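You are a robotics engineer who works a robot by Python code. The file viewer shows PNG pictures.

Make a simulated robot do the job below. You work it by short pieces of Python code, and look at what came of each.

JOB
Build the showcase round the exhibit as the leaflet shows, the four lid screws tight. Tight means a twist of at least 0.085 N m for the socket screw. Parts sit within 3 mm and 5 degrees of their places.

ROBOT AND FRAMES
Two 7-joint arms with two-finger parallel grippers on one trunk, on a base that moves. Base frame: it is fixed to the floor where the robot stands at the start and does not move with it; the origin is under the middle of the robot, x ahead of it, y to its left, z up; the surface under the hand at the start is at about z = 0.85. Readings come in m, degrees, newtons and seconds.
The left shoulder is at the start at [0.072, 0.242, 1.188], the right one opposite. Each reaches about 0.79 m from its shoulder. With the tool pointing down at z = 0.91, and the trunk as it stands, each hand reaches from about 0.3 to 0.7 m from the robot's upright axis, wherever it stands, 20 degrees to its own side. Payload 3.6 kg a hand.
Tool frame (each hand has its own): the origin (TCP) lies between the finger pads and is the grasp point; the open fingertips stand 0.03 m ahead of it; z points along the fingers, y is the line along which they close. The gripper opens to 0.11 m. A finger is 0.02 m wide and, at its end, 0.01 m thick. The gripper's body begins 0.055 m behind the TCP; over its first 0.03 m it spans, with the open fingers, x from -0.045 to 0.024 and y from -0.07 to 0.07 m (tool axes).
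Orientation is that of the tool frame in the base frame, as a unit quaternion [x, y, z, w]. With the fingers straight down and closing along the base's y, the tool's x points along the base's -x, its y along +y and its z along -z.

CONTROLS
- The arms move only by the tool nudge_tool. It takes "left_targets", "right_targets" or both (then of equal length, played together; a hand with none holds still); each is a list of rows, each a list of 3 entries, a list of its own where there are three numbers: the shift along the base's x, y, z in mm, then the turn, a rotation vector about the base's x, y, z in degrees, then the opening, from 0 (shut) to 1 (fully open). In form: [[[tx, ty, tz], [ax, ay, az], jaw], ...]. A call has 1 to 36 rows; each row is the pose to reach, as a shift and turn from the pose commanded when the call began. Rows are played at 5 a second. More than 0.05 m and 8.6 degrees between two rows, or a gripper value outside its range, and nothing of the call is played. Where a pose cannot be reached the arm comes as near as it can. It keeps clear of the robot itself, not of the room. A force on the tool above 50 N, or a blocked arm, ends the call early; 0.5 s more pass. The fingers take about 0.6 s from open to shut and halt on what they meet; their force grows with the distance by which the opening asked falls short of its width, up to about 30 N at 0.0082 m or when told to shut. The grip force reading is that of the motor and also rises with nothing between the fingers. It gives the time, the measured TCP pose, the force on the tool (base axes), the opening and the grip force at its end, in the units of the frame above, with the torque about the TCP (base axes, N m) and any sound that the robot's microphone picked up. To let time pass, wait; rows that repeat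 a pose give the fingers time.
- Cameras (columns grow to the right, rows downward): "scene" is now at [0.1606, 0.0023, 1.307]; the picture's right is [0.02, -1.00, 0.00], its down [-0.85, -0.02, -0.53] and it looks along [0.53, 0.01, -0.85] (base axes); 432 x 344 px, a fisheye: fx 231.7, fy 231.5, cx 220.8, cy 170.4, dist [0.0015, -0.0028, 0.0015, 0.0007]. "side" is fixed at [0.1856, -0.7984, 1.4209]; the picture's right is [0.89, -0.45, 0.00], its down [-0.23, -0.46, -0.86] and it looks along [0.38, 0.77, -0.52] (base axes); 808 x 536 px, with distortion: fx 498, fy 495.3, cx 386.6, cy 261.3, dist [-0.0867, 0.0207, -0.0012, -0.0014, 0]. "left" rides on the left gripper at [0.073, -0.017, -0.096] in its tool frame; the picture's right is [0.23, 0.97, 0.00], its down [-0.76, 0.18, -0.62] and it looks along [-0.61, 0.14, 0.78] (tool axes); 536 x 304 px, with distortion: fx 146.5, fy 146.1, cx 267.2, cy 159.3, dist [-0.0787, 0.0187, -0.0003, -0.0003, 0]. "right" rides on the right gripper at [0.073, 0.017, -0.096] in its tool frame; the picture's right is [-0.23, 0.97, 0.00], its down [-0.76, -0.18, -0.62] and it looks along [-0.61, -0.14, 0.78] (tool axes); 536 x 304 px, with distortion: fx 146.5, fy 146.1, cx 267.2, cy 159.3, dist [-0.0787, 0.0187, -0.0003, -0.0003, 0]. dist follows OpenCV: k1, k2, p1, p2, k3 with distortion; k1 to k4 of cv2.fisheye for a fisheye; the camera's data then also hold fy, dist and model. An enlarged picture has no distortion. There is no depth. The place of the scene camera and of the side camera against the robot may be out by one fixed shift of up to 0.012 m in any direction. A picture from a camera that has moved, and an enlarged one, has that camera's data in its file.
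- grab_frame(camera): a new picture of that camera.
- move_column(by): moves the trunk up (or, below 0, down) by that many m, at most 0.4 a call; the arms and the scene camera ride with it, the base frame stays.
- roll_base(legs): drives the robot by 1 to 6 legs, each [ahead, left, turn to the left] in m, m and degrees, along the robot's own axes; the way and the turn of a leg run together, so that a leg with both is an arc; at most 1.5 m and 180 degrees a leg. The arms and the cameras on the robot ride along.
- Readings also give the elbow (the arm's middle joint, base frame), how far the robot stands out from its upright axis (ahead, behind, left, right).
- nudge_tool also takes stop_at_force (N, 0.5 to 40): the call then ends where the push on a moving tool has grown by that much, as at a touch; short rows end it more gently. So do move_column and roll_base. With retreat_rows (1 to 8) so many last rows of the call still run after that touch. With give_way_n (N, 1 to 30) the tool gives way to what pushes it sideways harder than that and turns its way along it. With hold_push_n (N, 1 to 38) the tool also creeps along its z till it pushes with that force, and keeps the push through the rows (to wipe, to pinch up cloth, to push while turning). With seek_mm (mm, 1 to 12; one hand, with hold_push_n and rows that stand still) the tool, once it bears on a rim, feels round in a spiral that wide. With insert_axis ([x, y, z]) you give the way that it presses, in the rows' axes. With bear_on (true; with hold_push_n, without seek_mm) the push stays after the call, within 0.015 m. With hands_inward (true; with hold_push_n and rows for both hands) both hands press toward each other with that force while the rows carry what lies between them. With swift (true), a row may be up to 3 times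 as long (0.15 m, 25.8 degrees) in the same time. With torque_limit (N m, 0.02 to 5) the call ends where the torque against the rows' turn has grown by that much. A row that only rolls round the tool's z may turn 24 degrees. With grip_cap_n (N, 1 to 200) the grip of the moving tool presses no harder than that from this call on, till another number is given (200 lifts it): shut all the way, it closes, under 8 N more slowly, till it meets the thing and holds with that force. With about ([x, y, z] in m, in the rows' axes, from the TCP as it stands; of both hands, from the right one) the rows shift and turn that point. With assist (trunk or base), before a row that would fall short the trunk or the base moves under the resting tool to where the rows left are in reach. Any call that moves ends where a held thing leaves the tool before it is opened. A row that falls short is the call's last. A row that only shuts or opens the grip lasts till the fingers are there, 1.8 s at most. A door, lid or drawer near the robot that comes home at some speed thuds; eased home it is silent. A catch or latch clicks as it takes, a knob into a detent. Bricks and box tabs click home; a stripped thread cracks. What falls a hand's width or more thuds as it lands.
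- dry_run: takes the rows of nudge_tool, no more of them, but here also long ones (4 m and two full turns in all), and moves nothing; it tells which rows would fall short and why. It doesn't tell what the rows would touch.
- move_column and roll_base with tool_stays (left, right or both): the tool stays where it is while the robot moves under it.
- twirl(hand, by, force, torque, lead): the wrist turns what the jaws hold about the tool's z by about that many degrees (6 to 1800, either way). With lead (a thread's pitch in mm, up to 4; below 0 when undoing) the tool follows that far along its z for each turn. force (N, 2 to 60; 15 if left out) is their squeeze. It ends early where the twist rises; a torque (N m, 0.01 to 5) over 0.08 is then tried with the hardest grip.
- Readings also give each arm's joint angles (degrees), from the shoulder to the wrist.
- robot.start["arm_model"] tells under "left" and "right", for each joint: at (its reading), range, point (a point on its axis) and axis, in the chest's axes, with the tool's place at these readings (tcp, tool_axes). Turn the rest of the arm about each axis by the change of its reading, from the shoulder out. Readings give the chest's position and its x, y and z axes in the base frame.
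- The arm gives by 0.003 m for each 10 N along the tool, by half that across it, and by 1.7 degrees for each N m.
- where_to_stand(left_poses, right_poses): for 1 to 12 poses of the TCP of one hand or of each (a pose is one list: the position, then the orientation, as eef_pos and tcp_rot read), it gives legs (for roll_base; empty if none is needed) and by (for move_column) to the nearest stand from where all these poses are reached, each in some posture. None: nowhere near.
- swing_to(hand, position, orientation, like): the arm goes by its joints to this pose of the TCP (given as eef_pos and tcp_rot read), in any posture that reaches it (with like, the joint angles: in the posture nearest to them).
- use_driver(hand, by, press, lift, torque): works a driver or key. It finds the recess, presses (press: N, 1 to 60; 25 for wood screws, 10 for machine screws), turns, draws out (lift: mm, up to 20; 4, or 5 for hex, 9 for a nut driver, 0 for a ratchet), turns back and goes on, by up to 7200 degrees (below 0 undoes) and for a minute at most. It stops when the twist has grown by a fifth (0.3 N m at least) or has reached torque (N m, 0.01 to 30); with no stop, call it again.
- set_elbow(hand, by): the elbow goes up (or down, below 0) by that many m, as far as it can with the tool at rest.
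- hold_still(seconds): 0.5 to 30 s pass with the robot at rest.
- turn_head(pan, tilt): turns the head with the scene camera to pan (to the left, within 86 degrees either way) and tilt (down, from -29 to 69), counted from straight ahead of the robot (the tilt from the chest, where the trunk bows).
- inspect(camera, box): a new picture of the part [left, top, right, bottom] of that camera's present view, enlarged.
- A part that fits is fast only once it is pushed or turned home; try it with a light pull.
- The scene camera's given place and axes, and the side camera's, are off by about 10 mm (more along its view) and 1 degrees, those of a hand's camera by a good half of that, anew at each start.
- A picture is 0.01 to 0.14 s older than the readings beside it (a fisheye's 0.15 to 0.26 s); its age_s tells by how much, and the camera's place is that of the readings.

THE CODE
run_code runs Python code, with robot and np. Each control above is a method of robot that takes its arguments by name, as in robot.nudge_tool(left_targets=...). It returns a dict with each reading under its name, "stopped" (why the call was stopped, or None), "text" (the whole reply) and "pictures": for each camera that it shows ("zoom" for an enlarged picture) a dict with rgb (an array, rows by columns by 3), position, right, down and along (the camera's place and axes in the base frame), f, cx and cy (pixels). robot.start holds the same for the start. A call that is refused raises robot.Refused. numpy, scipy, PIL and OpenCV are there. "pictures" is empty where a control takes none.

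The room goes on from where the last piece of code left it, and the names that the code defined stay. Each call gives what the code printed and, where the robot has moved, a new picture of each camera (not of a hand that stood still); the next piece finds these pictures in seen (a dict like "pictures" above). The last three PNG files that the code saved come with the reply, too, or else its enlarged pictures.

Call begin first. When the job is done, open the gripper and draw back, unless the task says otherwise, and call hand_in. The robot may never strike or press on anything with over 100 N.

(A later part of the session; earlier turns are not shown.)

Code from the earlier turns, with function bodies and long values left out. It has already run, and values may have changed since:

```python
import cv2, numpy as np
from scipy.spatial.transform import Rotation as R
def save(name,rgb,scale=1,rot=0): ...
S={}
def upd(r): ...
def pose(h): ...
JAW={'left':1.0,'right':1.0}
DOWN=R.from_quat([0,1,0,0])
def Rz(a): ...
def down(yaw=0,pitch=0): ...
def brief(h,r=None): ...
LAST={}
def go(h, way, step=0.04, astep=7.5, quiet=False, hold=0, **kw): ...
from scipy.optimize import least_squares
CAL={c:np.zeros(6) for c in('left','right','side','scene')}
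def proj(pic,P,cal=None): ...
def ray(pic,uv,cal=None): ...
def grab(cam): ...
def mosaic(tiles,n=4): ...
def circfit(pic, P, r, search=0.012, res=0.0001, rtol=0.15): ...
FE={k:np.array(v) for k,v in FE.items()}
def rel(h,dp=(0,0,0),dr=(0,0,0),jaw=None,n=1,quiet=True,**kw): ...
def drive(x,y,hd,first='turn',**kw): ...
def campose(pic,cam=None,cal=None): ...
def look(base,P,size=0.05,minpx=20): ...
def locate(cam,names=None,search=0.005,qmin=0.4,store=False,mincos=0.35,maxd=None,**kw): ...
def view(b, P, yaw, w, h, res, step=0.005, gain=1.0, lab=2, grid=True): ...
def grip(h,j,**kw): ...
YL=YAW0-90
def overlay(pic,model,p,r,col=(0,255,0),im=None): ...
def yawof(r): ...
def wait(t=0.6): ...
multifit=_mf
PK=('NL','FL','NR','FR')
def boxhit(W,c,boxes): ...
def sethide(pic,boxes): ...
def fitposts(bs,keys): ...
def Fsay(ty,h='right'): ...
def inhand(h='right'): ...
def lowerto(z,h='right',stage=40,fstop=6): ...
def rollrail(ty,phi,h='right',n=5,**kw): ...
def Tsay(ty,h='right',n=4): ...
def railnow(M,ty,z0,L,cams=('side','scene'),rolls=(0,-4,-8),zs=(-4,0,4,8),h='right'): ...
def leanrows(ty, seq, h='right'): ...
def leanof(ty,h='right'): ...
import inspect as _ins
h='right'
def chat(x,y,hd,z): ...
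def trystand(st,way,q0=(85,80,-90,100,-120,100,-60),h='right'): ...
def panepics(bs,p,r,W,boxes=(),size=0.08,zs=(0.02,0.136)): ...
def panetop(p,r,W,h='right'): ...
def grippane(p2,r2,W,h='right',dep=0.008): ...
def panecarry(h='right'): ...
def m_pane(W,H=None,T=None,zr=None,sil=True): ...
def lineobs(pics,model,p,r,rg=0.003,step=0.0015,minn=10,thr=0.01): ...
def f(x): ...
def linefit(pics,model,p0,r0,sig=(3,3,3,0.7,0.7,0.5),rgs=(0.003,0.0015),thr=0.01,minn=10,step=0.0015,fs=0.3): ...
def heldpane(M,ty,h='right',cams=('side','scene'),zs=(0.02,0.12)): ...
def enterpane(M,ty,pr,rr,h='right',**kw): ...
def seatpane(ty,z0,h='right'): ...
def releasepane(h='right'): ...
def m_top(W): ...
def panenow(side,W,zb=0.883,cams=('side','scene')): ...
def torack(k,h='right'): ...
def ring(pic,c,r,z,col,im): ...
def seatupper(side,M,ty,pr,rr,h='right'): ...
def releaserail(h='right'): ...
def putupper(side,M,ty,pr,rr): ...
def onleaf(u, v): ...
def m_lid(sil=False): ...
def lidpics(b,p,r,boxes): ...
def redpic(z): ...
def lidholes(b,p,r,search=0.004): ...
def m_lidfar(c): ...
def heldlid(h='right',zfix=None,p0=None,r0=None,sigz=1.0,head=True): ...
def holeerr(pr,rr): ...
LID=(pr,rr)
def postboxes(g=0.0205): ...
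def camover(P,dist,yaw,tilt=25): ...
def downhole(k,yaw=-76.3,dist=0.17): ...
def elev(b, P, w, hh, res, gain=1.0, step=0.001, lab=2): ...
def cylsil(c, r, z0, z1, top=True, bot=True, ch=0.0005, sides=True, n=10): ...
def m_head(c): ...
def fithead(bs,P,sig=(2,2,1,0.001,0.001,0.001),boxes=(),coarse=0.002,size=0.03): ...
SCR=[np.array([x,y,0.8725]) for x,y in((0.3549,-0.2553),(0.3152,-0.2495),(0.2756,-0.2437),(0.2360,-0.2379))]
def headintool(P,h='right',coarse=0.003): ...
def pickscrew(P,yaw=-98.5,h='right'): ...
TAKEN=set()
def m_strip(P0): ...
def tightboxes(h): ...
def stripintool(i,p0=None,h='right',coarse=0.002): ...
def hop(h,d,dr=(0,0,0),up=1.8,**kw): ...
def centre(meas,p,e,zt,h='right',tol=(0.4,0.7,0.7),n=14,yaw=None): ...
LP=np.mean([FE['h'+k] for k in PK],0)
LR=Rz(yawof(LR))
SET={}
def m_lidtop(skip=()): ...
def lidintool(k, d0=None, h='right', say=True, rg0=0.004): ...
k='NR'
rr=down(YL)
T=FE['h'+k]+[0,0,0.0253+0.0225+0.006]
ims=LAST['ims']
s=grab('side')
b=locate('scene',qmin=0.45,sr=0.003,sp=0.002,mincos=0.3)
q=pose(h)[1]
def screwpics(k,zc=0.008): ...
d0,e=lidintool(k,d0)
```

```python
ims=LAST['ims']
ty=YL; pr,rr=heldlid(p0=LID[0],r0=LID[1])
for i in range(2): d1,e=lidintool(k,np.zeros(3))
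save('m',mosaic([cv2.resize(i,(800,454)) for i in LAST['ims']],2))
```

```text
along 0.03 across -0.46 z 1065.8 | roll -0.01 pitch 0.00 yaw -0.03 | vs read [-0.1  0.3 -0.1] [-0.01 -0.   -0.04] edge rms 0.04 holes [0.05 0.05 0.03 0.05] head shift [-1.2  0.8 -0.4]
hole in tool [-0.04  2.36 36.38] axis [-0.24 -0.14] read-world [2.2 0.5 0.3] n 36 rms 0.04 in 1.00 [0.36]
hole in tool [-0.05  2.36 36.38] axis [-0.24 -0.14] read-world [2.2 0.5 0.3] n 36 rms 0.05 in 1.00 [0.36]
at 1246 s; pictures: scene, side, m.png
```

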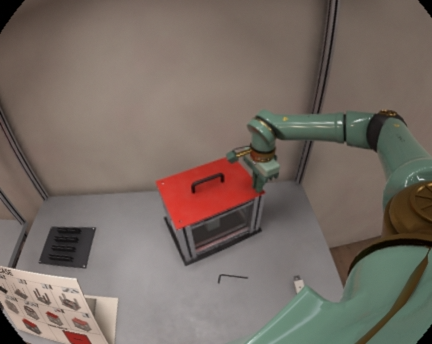

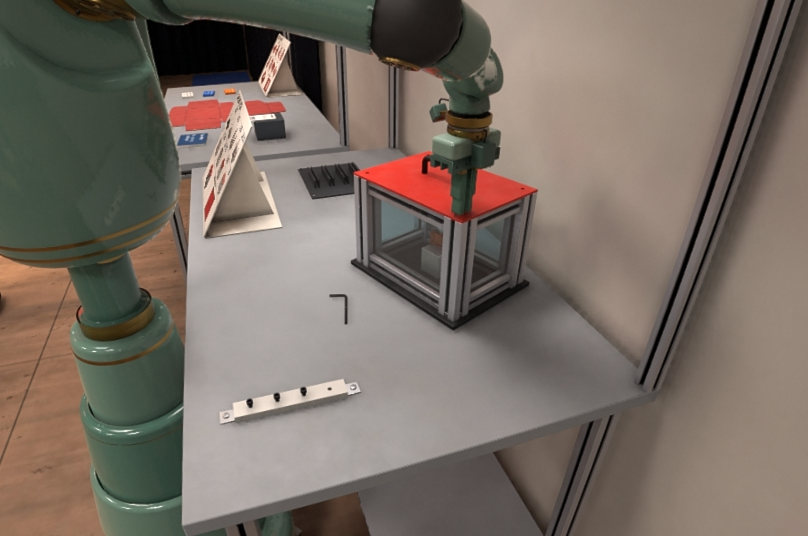

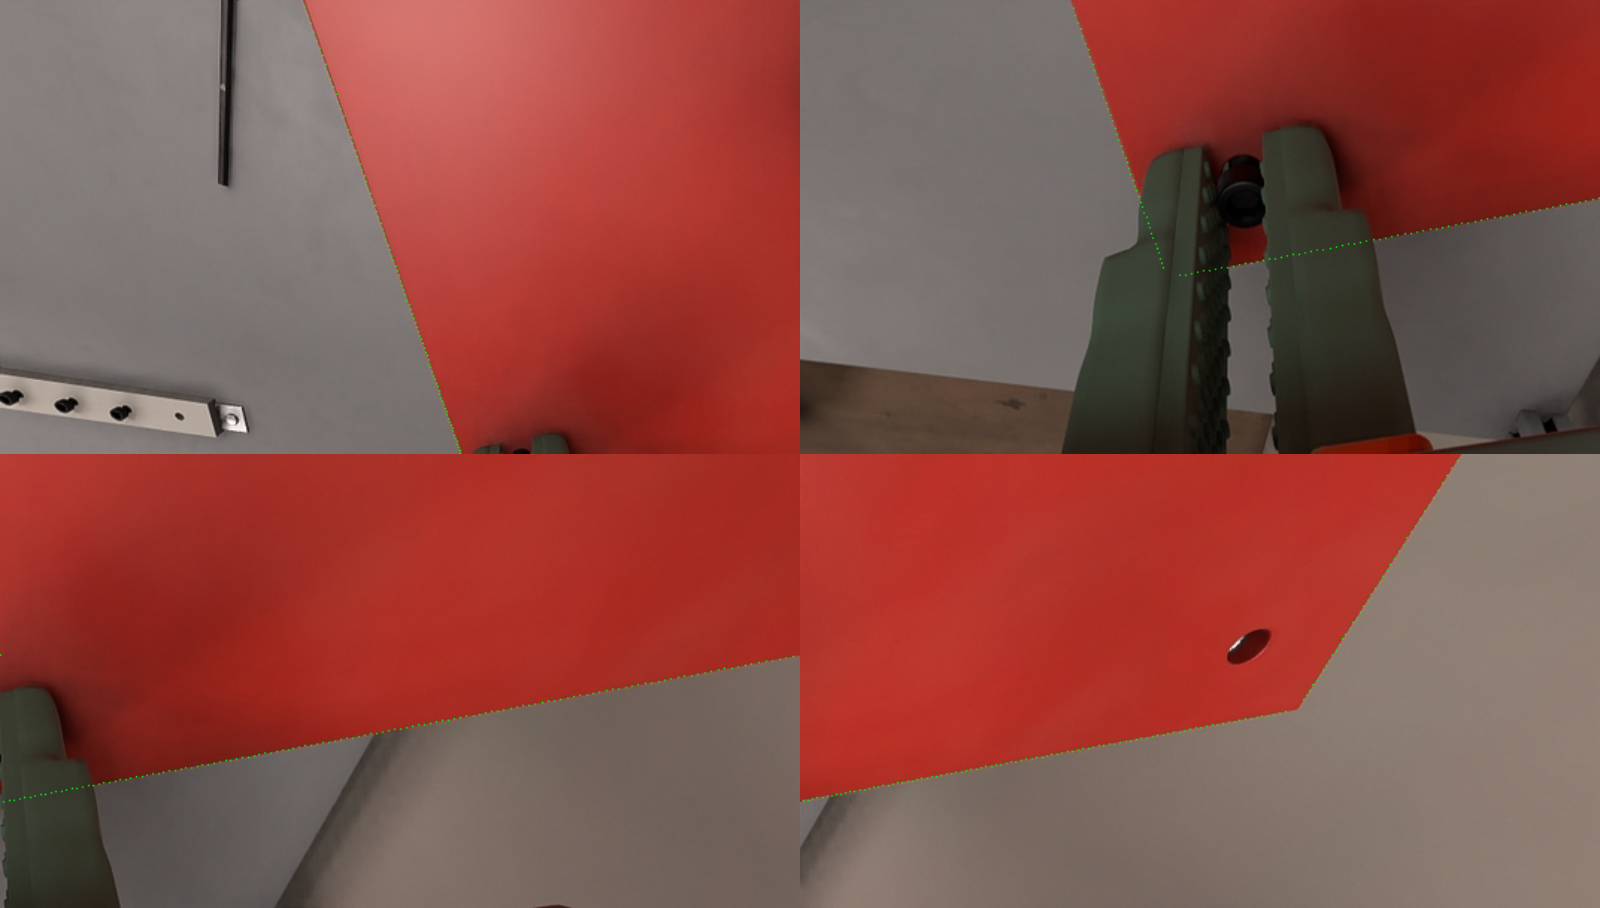

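```python
for i in range(2):
    wait(0.5); bh=grab('right'); pt,q=pose(h)
    Rc=np.array([bh['right'],bh['down'],bh['along']]).T
    print(np.round(q.inv().apply(np.array(bh['position'])-pt)*1000,2),np.round(q.as_matrix().T@Rc,4).tolist())
print(CAL['right'])
```

```text
[ 72.01  19.85 -94.75] [[-0.2256, -0.7629, -0.6058], [0.9743, -0.1757, -0.1413], [0.0015, -0.6222, 0.7829]]
[ 72.01  19.85 -94.75] [[-0.2256, -0.7629, -0.6059], [0.9743, -0.1757, -0.1414], [0.0015, -0.6222, 0.7829]]
[-0.00228249  0.00018385 -0.00476229  0.0027487   0.00040066 -0.00447611]
at 1247 s; pictures: scene, side
```

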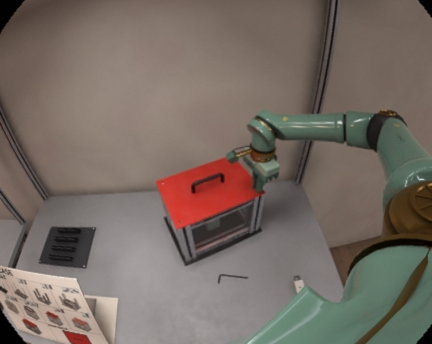

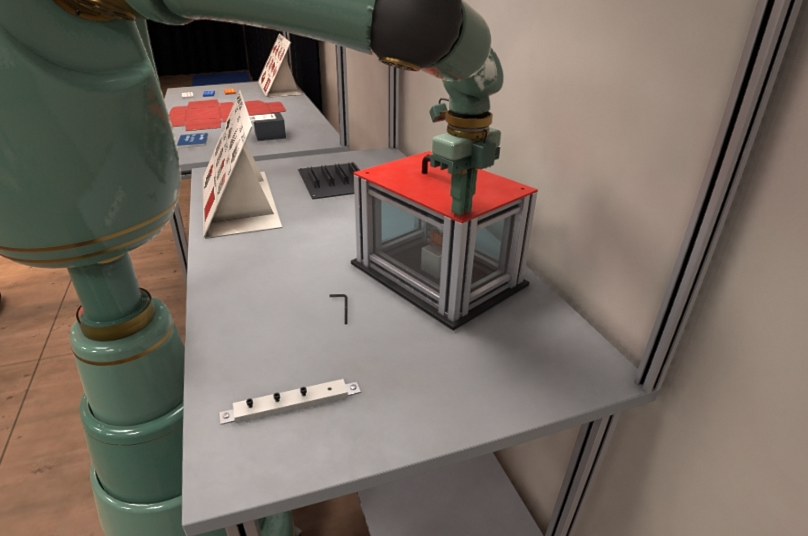

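```python
MP=np.array([0.07308,0.01687,-0.096]); a_,b_=np.radians(13),np.radians(38.5)
MR=np.array([[-np.sin(a_),np.cos(a_),0],[-np.cos(a_)*np.cos(b_),-np.sin(a_)*np.cos(b_),-np.sin(b_)],[-np.cos(a_)*np.sin(b_),-np.sin(a_)*np.sin(b_),np.cos(b_)]]).T
MS=[]
def toolpose(bh,h='right'):
    Rc=np.array([bh['right'],bh['down'],bh['along']],float).T; U,_,Vt=np.linalg.svd(Rc); Rc=U@Vt; Rt=Rc@MR.T
    pt,q=pose(h); s_=np.r_[q.inv().apply(np.array(bh['position'])-pt)*1000,(q.inv()*R.from_matrix(Rt)).as_rotvec(degrees=True)]
    if not MS or np.abs(MS[-1]-s_).max()>0.05: MS.append(s_)
    return np.array(bh['position'])-Rt@MP,R.from_matrix(Rt)
import re
src=_ins.getsource(lidintool).replace("pt,q=pose(h); e=q.inv()","pt,q=toolpose(bh); LAST['bh']=bh; e=q.inv()"); exec(src); SRC={'lidintool':src}
src=_ins.getsource(stripintool).replace("pt,q=pose(h); e=q.inv()","pt,q=toolpose(bh); LAST['bh']=bh; e=q.inv()"); exec(src); SRC['stripintool']=src
d0,e=lidintool(k,np.zeros(3))
def heldhead(z0,h='right',x0=(0,0)):
    bh=LAST['bh']; pt,q=toolpose(bh); P=pt+q.apply([x0[0]/1000,x0[1]/1000,z0/1000]); o=S[h+'_opening']/2
    bx=[(pt+q.apply([0,s*(o+0.0062),0.0]),q,[0.011,0.0052,0.031]) for s in(1,-1)]
    z=look(bh,P,0.02); X,rad,qq,im=circfit(z,P,0.0032,0.002,res=0.00004,rtol=0.1)
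    return view(bh,P,yawof(q*DOWN.inv())+180,0.016,0.016,0.00003,step=0.001,gain=4,lab=1)
save('z',heldhead(25.0))
```

```text
hole in tool [ 0.9  -0.41 35.09] axis [-0.28 -0.06] read-world [2.2 0.5 0.3] n 36 rms 0.04 in 1.00 [0.36]
at 1248 s; pictures: scene, side, z.png
```

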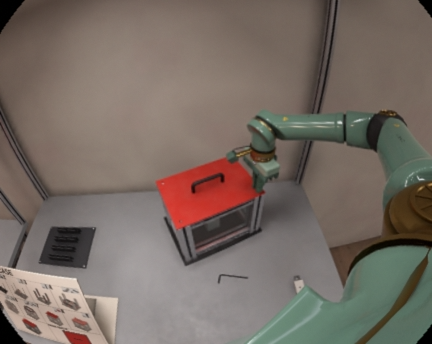

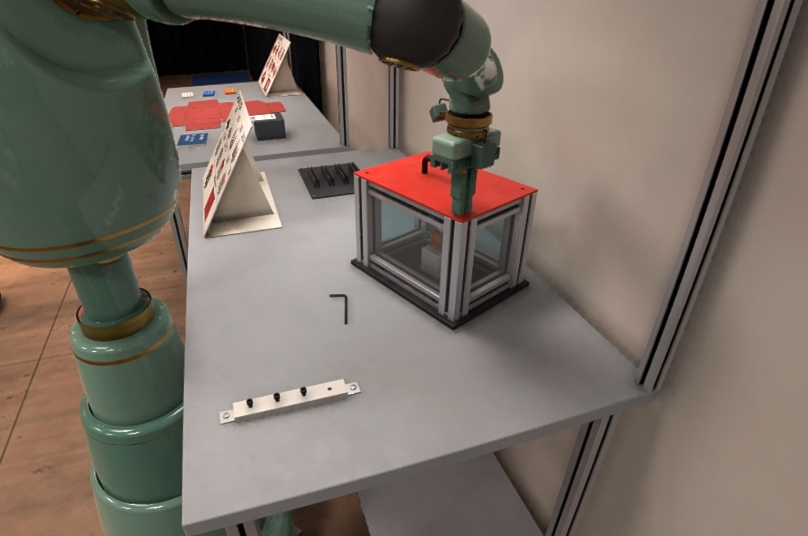

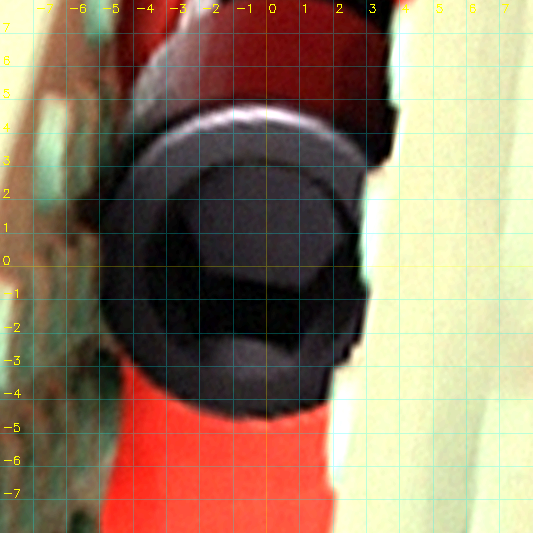

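```python
AIM=np.array([0.2,-0.35])
q=pose(h)[1]; hop(h,q.apply([e[0]-AIM[0],e[1]-AIM[1],0])+[0,0,0.5],up=1.0); Fsay(YL); d0,e=lidintool(k,np.zeros(3))
rel(h,(0,0,-3.2),n=8,stop_at_force=3); print(S['stopped']); Fsay(YL); d0,e=lidintool(k,np.zeros(3)); save('z2',heldhead(25.0)); screwpics(k,0.004)
```

```text
F along/across/up [-1.57 -2.34 -1.25] T [-0.04  0.07  0.02]
hole in tool [ 0.95 -0.41 35.11] axis [-0.22  0.02] read-world [2.3 0.4 0.3] n 36 rms 0.04 in 1.00 [0.31]
stopped in row 5 (right hand): the force on the tool changed by as much as was asked; the commanded pose now lies on the row's line, as far along as the tool got
F along/across/up [-0.05 -2.26  1.08] T [-0.03  0.03 -0.02]
hole in tool [ 0.85 -0.43 35.25] axis [-0.12  0.03] read-world [-0.3 -0.5 -0.9] n 37 rms 0.03 in 1.00 [0.3]
at 1252 s; pictures: scene, side, z2.png, z.png
```

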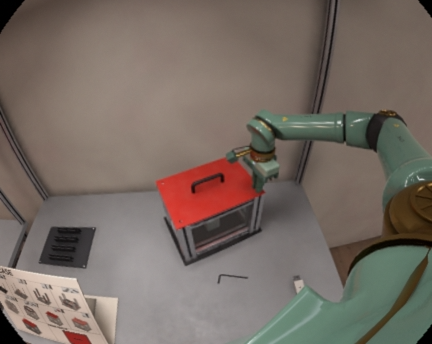

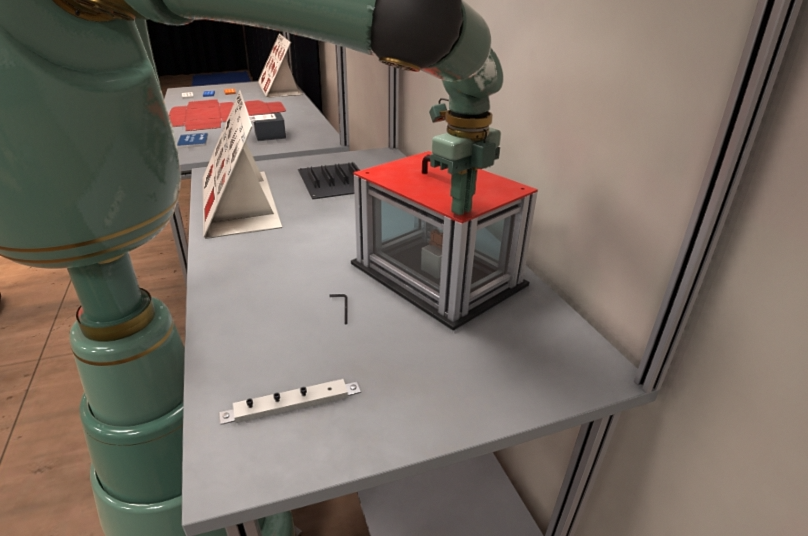

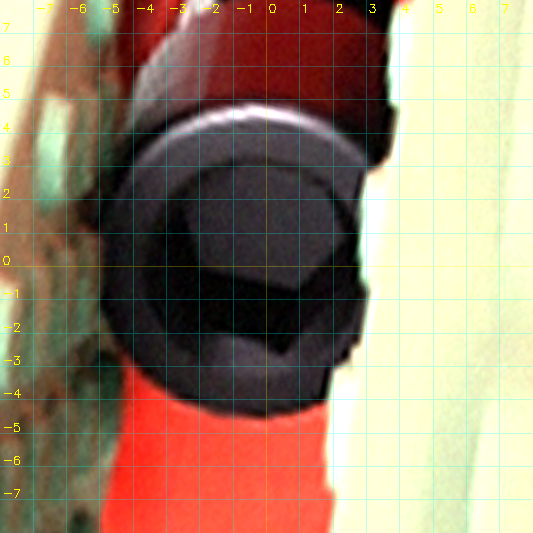

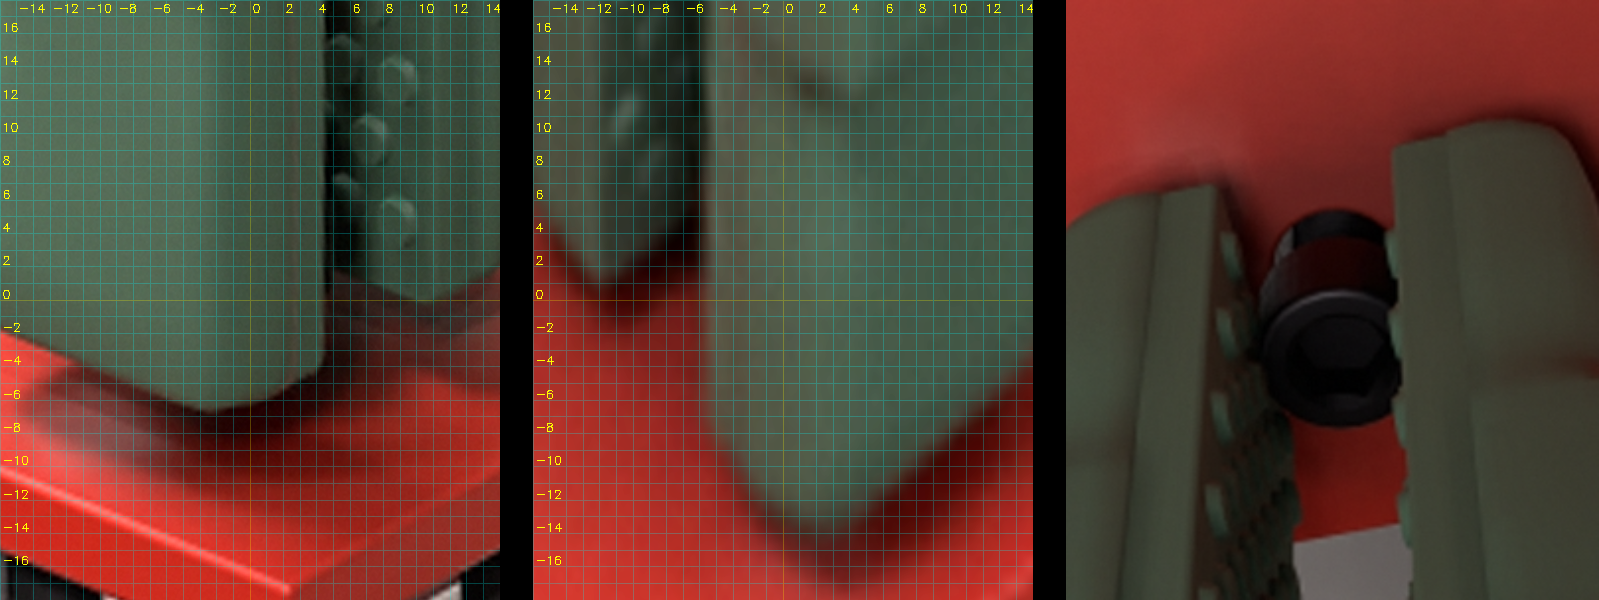

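```python
print(S['right_joint angles'])
r=upd(robot.twirl(hand=h,by=360,lead=1.0,force=15)); LAST['r']=r; print(r['text'][:900]); JAW[h]=S[h+'_opening']/0.11
d0,e=lidintool(k,np.zeros(3)); screwpics(k,0.004)
```

```text
[64.3, 70.8, -83.5, 91.6, -123.9, 85.1, -80.7]
clock: 1268.6
left_eef_pos: [0.3142, 0.5729, 1.4102]
left_tcp_rot: [0.293, 0.956, -0.001, 0.002]
left_wrist_force: [0.5, 0.0, 0.6]
left_mean force: [-0.11, 0.1, 0.25]
left_torque: [-0.01, 0.01, 0.04]
left_opening: 0.1101
left_grasp_force: 0.1
left_joint angles: [118.0, 56.9, -99.3, 89.5, 151.9, -130.1, 20.1]
left_elbow: [0.0354, 0.5788, 1.5232]
right_eef_pos: [0.6308, -0.1743, 1.1011]
right_tcp_rot: [0.785, -0.619, 0.0, 0.002]
right_wrist_force: [0.3, -0.3, -1.0]
right_mean force: [-0.16, -0.14, -0.49]
right_torque: [0.0, 0.0, 0.02]
right_opening: 0.0167
right_grasp_force: 0.0
right_joint angles: [45.5, 68.5, -58.6, 91.7, -134.3, 94.7, 94.3]
right_elbow: [0.4157, -0.3602, 1.3503]
trunk travel left (down, up): [-0.554, 0.209]
robot x, y, heading: [0.067, 0.052, 26.0]
stands out: [0.516, 0.306, 0.555, 0.59]
chest position: [0.0719, 0.0575, 1.4406]
chest axes: [[0.8989, 0.4378, -0.0145], [-
hole in tool [ 0.5   1.09 33.3 ] axis [ 0.02 -0.04] read-world [ 0.8 -1.7  1.6] n 41 rms 0.08 in 0.88 [0.23]
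at 1269 s; pictures: scene, right, side, z.png
```

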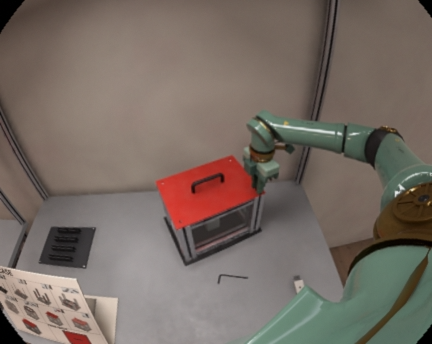

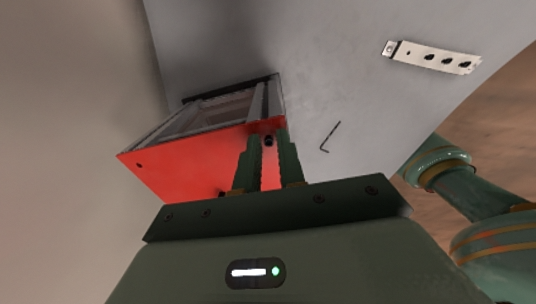

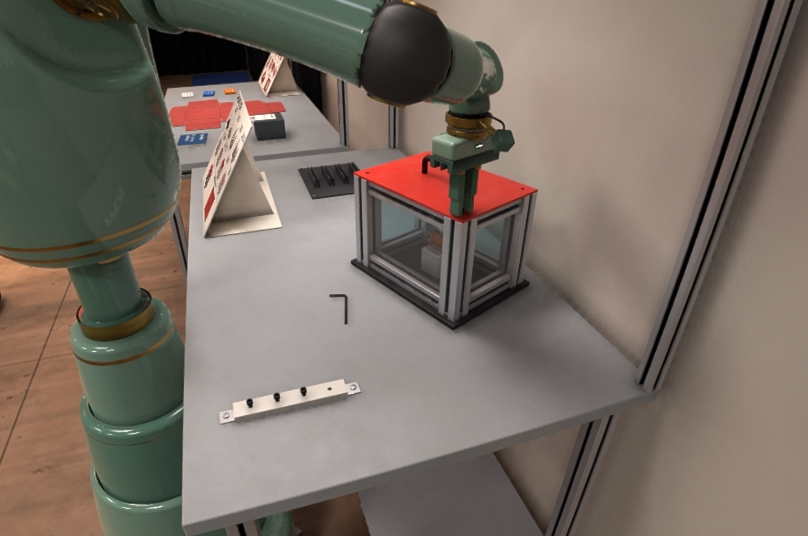

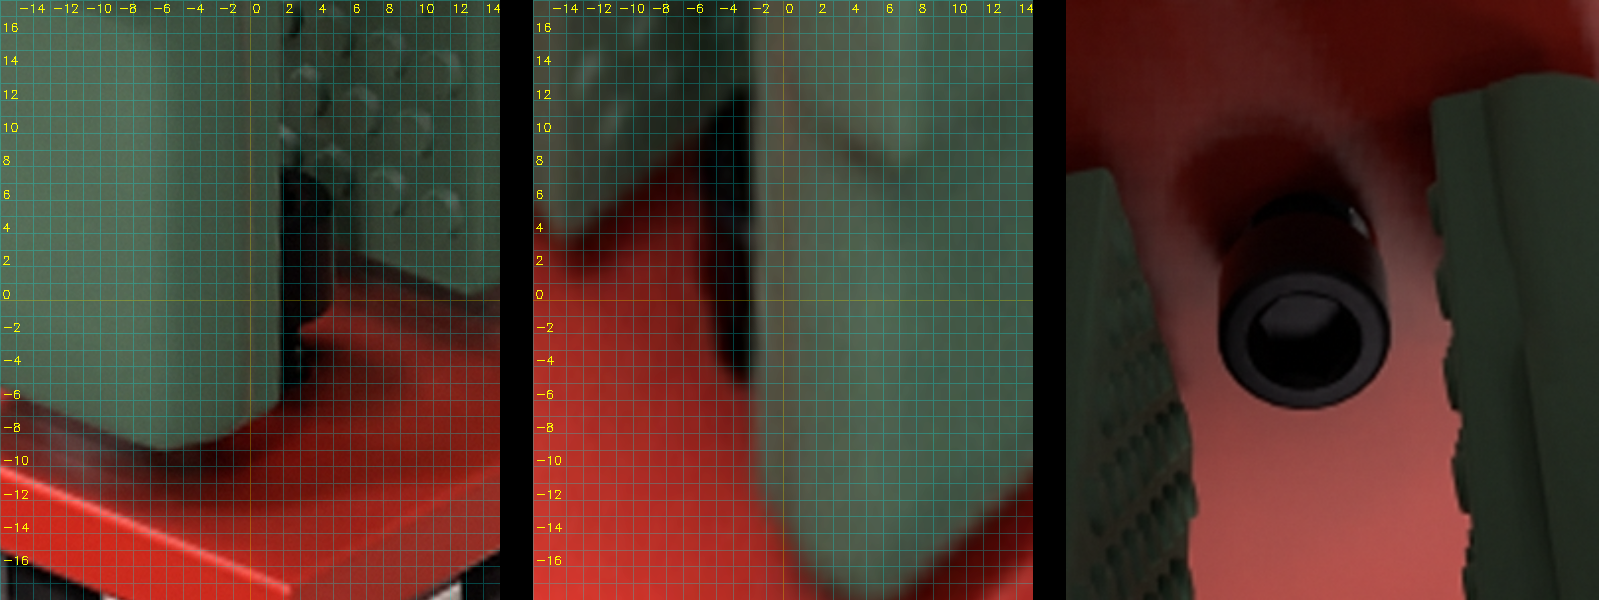

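```python
def rtext(r):
    t=r['text']; i=t.find('head pan'); return [l for l in t.split('\n') if not re.match(r'^(left_|right_|clock|trunk|robot x|stands|chest|head pan|right joints|left joints)',l)]
print(rtext(r))
rel(h,(0,0,22),n=3)
def headheight(k,cams=('side','scene'),z0=0.010):
    wait(0.5); P=np.r_[FE['h'+k][:2],1.0658+z0]; bs=[grab(c) if c=='side' else locate(c,names=[n for n in FE if n[1:] not in SET and n[1:]!=k],qmin=0.45,sr=0.003,sp=0.002,mincos=0.3,verbose=False) for c in cams]
    pics=[sethide(look(b,P-[0,0,0.003],0.03),tightboxes('right')) for b in bs]
    m=lambda c:[sg for sg in m_head(c) if (sg[0][2]+sg[1][2])/2>-0.0055]
    p,r=multifit(pics[:1],m,P,Rz(0),[np.array([0,0,d/1000]) for d in np.arange(-4.5,3,1.0)],sig=(0.3,0.3,3,0.001,0.001,0.001),rng=(0.0008,0.0005,0.0004),step=0.0004,thr=0.03)
    print(k,'head top %.2f above the lid, gap %.2f'%((p[2]-1.0658)*1000,(p[2]-1.0718)*1000),np.round((p-P)[:2]*1000,2),LAST['fitq'])
    LAST['hp']=[elev(b,np.r_[P[:2],1.0718],0.022,0.024,0.00005,1.6) for b in bs]; return (p[2]-1.0718)*1000
g=headheight(k); save('z',mosaic(LAST['hp'],2))
```

```text
['fingers rolled: 360.0', 'strokes: 3']
NR head top 10.07 above the lid, gap 4.07 [ 0.07 -0.01] [1.0]
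at 1271 s; pictures: scene, right, side, z.png
```

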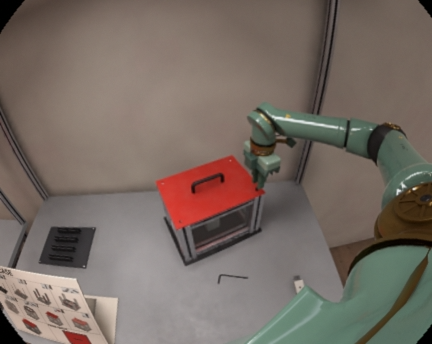

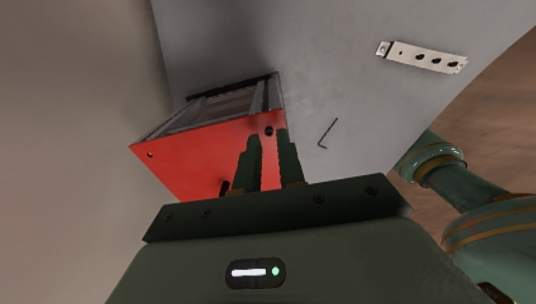

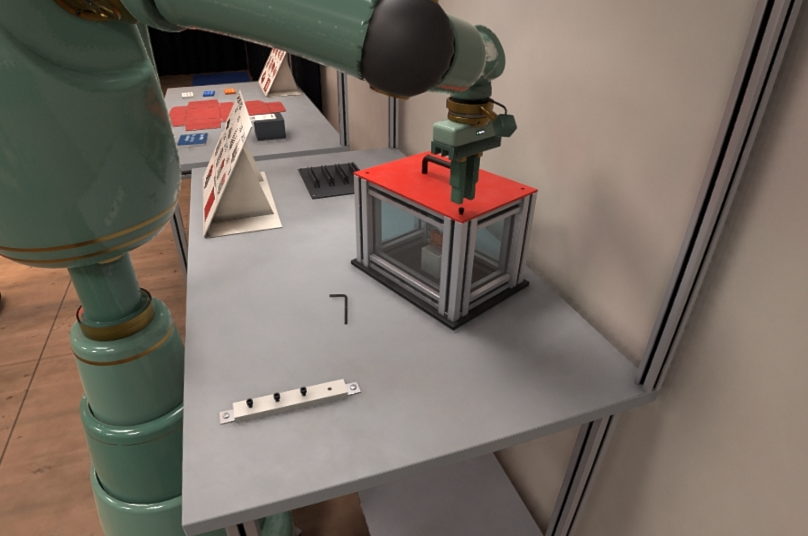

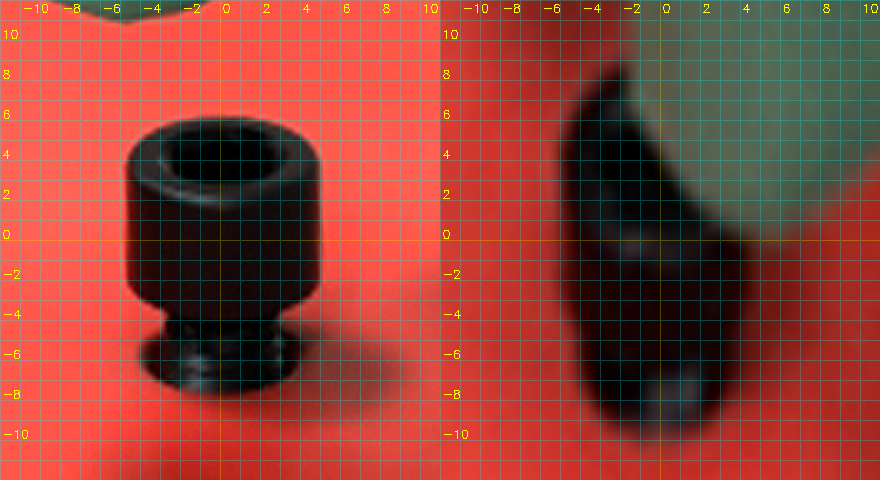

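```python
AIM=np.array([0.75,-0.3])
def onscrew(k,gap,yaw=-76.3,h='right',ztop=24.6,tol=(0.45,0.6,0.5),jaw=0.165):
    # open fingers round the head of screw k, whose underside is gap mm above the lid
    rr=down(yaw); pt,q=pose(h); P=FE['h'+k]; zt=ztop+6+gap; hi=P+[0,0,(zt+12+gap*0)/1000]
    way=[((pt[0],pt[1],max(pt[2],hi[2])),None,jaw)]
    if np.hypot(*(pt-P)[:2])>0.02: way=[((pt[0],pt[1],1.16),None,jaw),(np.r_[P[:2],1.16],rr)]
    else:
        y0=yawof(q*DOWN.inv()); dy=(yaw-y0)%360; dy=dy-360 if dy>270 else dy
        if abs(dy)>100: way.append((hi,down(y0+dy/2)))
    go(h,way+[(hi,rr)],step=0.035,astep=8.4,quiet=True); d0,e=lidintool(k,np.zeros(3))
    for i in range(8):
        er=e-np.r_[AIM,zt]
        if (np.abs(er)<tol).all(): break
        q=pose(h)[1]; g=1.0 if i==0 else 0.7; dr=q.apply([-LAST['tilt'][1],LAST['tilt'][0],0])*(np.linalg.norm(LAST['tilt'])>0.35)
        ab=q.apply([0,0,zt]); d=q.apply(er)*g-(R.from_rotvec(dr,degrees=True).apply(ab)-ab)
        if i==0: rel(h,d,dr,n=5,stop_at_force=4)
        else: hop(h,d,dr)
        d0,e=lidintool(k,np.zeros(3))
    return e
e=onscrew(k,4.07); print(S['right_joint angles'])
r=upd(robot.twirl(hand=h,by=1080,lead=1.0,force=15)); print(rtext(r),r['stopped']); JAW[h]=S[h+'_opening']/0.11; brief(h); print(S['right_joint angles'])
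d0,e=lidintool(k,np.zeros(3)); rel(h,(0,0,22),n=3); g=headheight(k,z0=0.008); save('z',mosaic(LAST['hp'],2))
```

```text
hole in tool [ 1.1   0.31 47.31] axis [0.08 0.22] read-world [-0.6  0.2 -0.1] n 34 rms 0.05 in 1.00 [0.27]
hole in tool [ 0.84 -0.49 34.64] axis [0.15 0.19] read-world [ 0.6 -0.7  0.3] n 38 rms 0.04 in 1.00 [0.3]
[59.6, 70.4, -77.3, 91.5, -126.5, 87.7, -81.9]
['fingers rolled: 1080.0', 'strokes: 7'] None
right p [ 0.6305 -0.1752  1.0998] z [-0.003  0.002 -1.   ] yaw 102.8 F [-1.0, 0.3, -1.4] T [0.01, 0.02, -0.01] op 0.0165 gf 0.1 stop None
[41.1, 67.4, -52.5, 91.6, -136.9, 97.2, 93.2]
hole in tool [ 0.97  1.53 32.31] axis [ 0.34 -0.11] read-world [-1.6 -0.9  1.1] n 41 rms 0.09 in 0.88 [0.27]
NR head top 7.05 above the lid, gap 1.05 [ 0.08 -0.02] [1.0]
at 1334 s; pictures: scene, side, z.png
```

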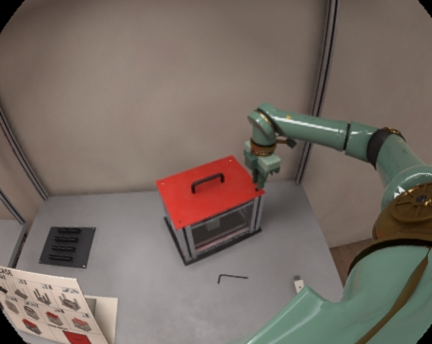

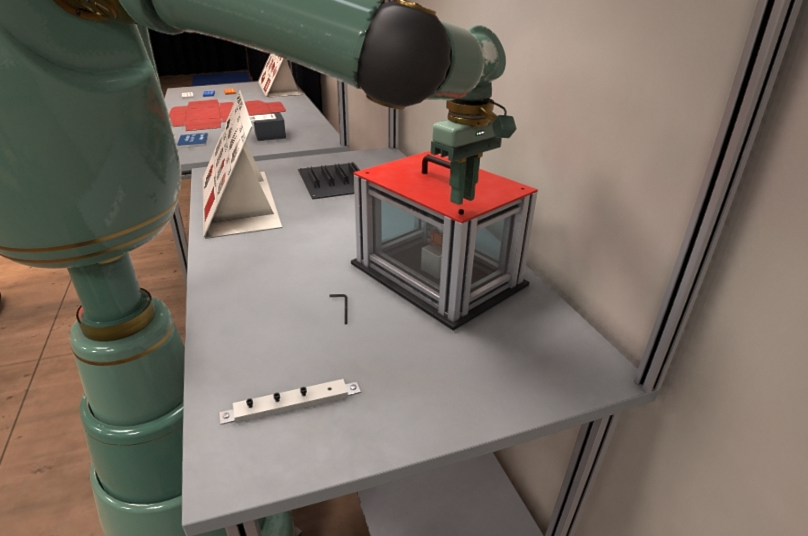

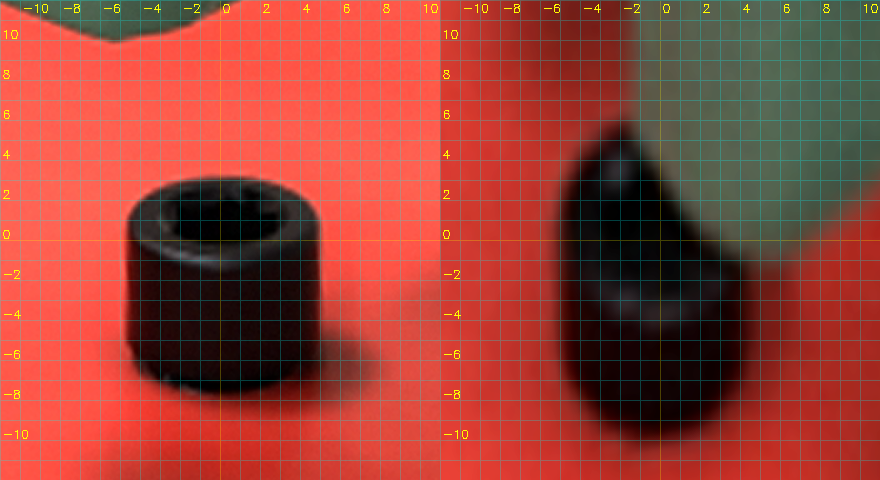

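```python
SET['NR']=g
def fetchscrew(i,h='right'):
    pt,q=pose(h); y0=yawof(q*DOWN.inv()); dy=(-98.5-y0)%360; dy=dy-360 if dy>270 else dy
    go(h,[((pt[0],pt[1],1.17),None,0.17),((0.60,-0.13,1.17),down(y0+dy/2)),((0.56,-0.12,1.17),down(-98.5))],step=0.035,astep=8.4,quiet=True)
    drive(-0.10-0.02*i,0.0,10,first='move')
    upd(robot.move_column(by=1.37-S['chest position'][2])); upd(robot.turn_head(pan=-38,tilt=50))
    rr=down(-98.5); P=SCR[i]
    go(h,[(P+[0,0,0.13],rr),(P+[0,0,0.037],rr)],step=0.03,quiet=True); print(S['right_joint angles'])
    p,e=stripintool(i,coarse=0.0045)
    for j in range(8):
        er=e-np.r_[AIM,24.3]
        if (np.abs(er)<(0.35,0.4,0.5)).all(): break
        q=pose(h)[1]; dr=(rr*q.inv()).as_rotvec(degrees=True)*(j==0); ab=q.apply([0,0,24.3])
        d=q.apply(er)*(1 if j==0 else 0.7)-(R.from_rotvec(dr,degrees=True).apply(ab)-ab)
        if j==0: rel(h,d,dr,n=5,stop_at_force=4)
        else: hop(h,d)
        p,e=stripintool(i,coarse=0.0035)
    save('m',mosaic([cv2.resize(x,(536,304)) for x in LAST['ims']],2)); return e
e=fetchscrew(1)
```

```text
base [-0.1201, -0.0006, 10.2] None
[42.2, 54.4, -72.9, 94.1, -143.5, 80.8, -53.2]
head in tool [ 1.93 -0.82 36.86] [1.0, 0.82, 0.8, 0.94] read vs world [-1.  -0.3 -0.2] [ 0.04  0.05 -0.06]
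head in tool [ 0.96 -0.43 24.29] [1.0, 0.68, 0.93, 0.98] read vs world [ 0.4 -0.5  0.1] [ 0.03  0.05 -0.1 ]
at 1349 s; pictures: scene, right, left, side, m.png
```

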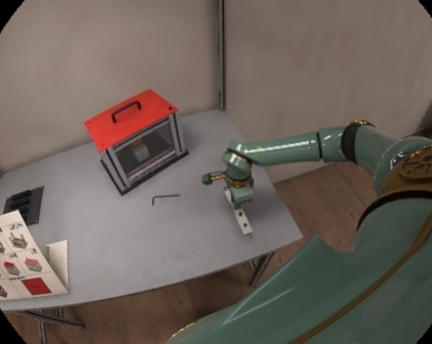

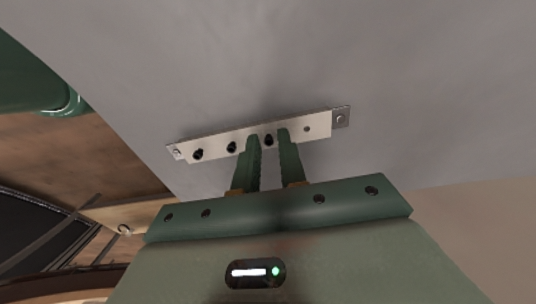

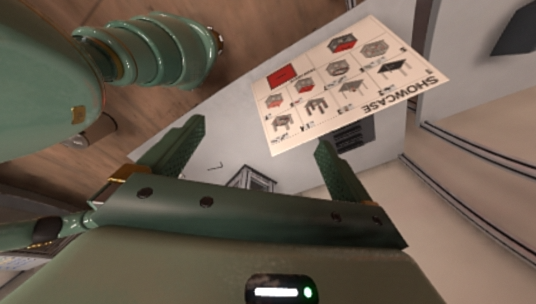

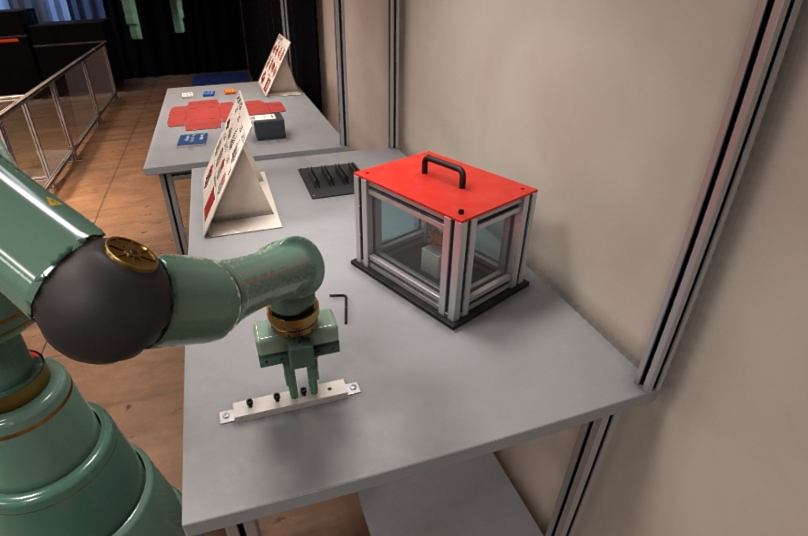

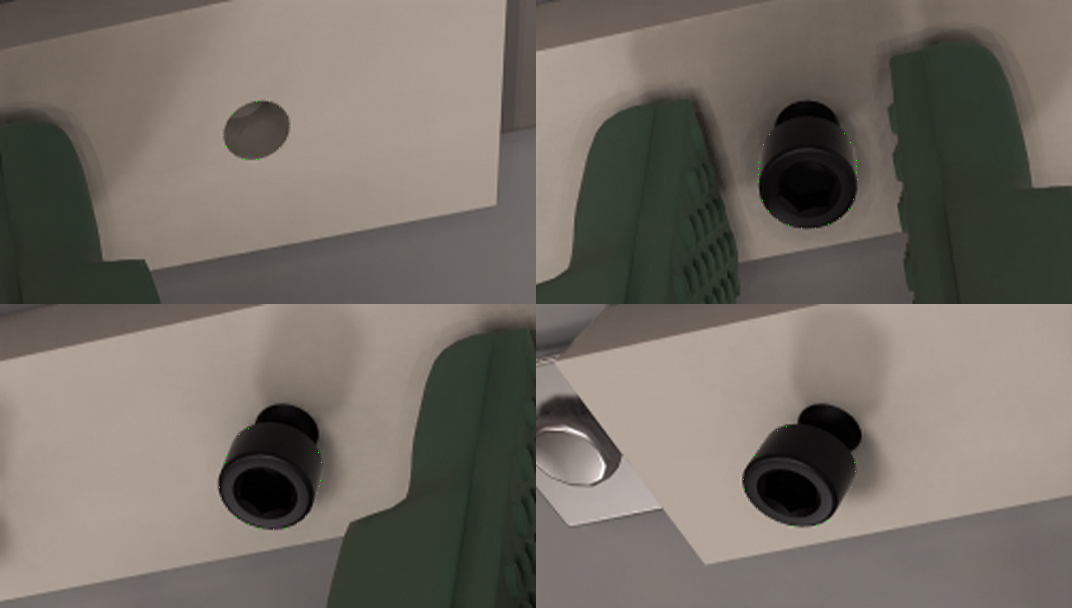

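```python
def carryscrew(i,k,stand,yaw=-76.3,h='right'):
    grip(h,0); rel(h,(0,0,22),n=6,stop_at_force=6); print(S['stopped']); TAKEN.add(i)
    pt,q=pose(h); go(h,[(pt+[0,0,0.06],None),((0.36-0.02*i,-0.25,1.13),down(-95))],step=0.035,quiet=True); brief(h)
    upd(robot.move_column(by=1.43-S['chest position'][2]))
    drive(*stand); upd(robot.turn_head(pan=-stand[2]-8,tilt=42)); brief(h)
    rr=down(yaw); T=FE['h'+k]+[0,0,0.054]
    go(h,[(np.r_[T[:2],1.175],rr),(T,rr)],step=0.025); print(S['right_joint angles'])
    d0,e=lidintool(k,np.zeros(3)); q=pose(h)[1]; dr=q.apply([-LAST['tilt'][1],LAST['tilt'][0],0])*(np.linalg.norm(LAST['tilt'])>0.3); ab=q.apply([0,0,47])
    hop(h,q.apply(e-np.r_[AIM,51])-(R.from_rotvec(dr,degrees=True).apply(ab)-ab),dr); d0,e=lidintool(k,np.zeros(3))
    s=grab('side'); b=locate('scene',names=[n for n in FE if n[1:] not in SET],qmin=0.45,sr=0.003,sp=0.002,mincos=0.3); bh=LAST['bh']
    save('z',mosaic([elev(c,FE['h'+k]+[0,0,0.008],0.03,0.036,0.00006,1.5) for c in(s,b)]+[cv2.resize(look(bh,FE['h'+k]+d0,0.035)['rgb'][:,130:400],(533,600))],3))
    return e
k='FL'; e=carryscrew(1,k,(0.072,0.08,32))
```

```text
right p [ 0.3141 -0.2496  0.8969] z [ 0.     0.003 -1.   ] yaw -98.4 F [0.1, 0.2, 0.5] T [0.03, 0.0, 0.01] op 0.0091 gf 30.1 stop None
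None
right p [ 0.3374 -0.2504  1.1301] z [-0.002 -0.007 -1.   ] yaw -95.3 F [0.1, -0.1, -0.3] T [0.0, 0.02, -0.04] op 0.0091 gf 30.0 stop None
base [0.0678, 0.0827, 32.1] None
right p [0.5905 0.0183 1.1908] z [ 0.002 -0.007 -1.   ] yaw -73.3 F [0.0, -0.2, -0.3] T [0.0, -0.01, 0.01] op 0.0091 gf 29.8 stop None
right p [0.7374 0.1072 1.1197] z [-0.001 -0.002 -1.   ] yaw -76.6 F [0.3, -0.3, -0.3] T [0.0, 0.01, 0.01] op 0.0091 gf 29.9 stop None
[74.5, 30.7, -79.4, 46.5, -131.8, 98.4, -86.3]
hole in tool [ 0.9  -0.7  52.58] axis [0.11 0.12] read-world [ 0.1 -0.8  0.7] n 30 rms 0.06 in 1.00 [0.16]
hole in tool [ 0.71  0.7  51.57] axis [0.14 0.11] read-world [ 1.6 -1.1 -0. ] n 33 rms 0.06 in 1.00 [0.15]
scene view shift [-0.76  0.29 -0.15] turn [-0.01  0.03  0.02] ['hNL 0.04', 'hFL 0.01', 'hFR 0.04']
at 1364 s; pictures: scene, right, left, side, z.png
```

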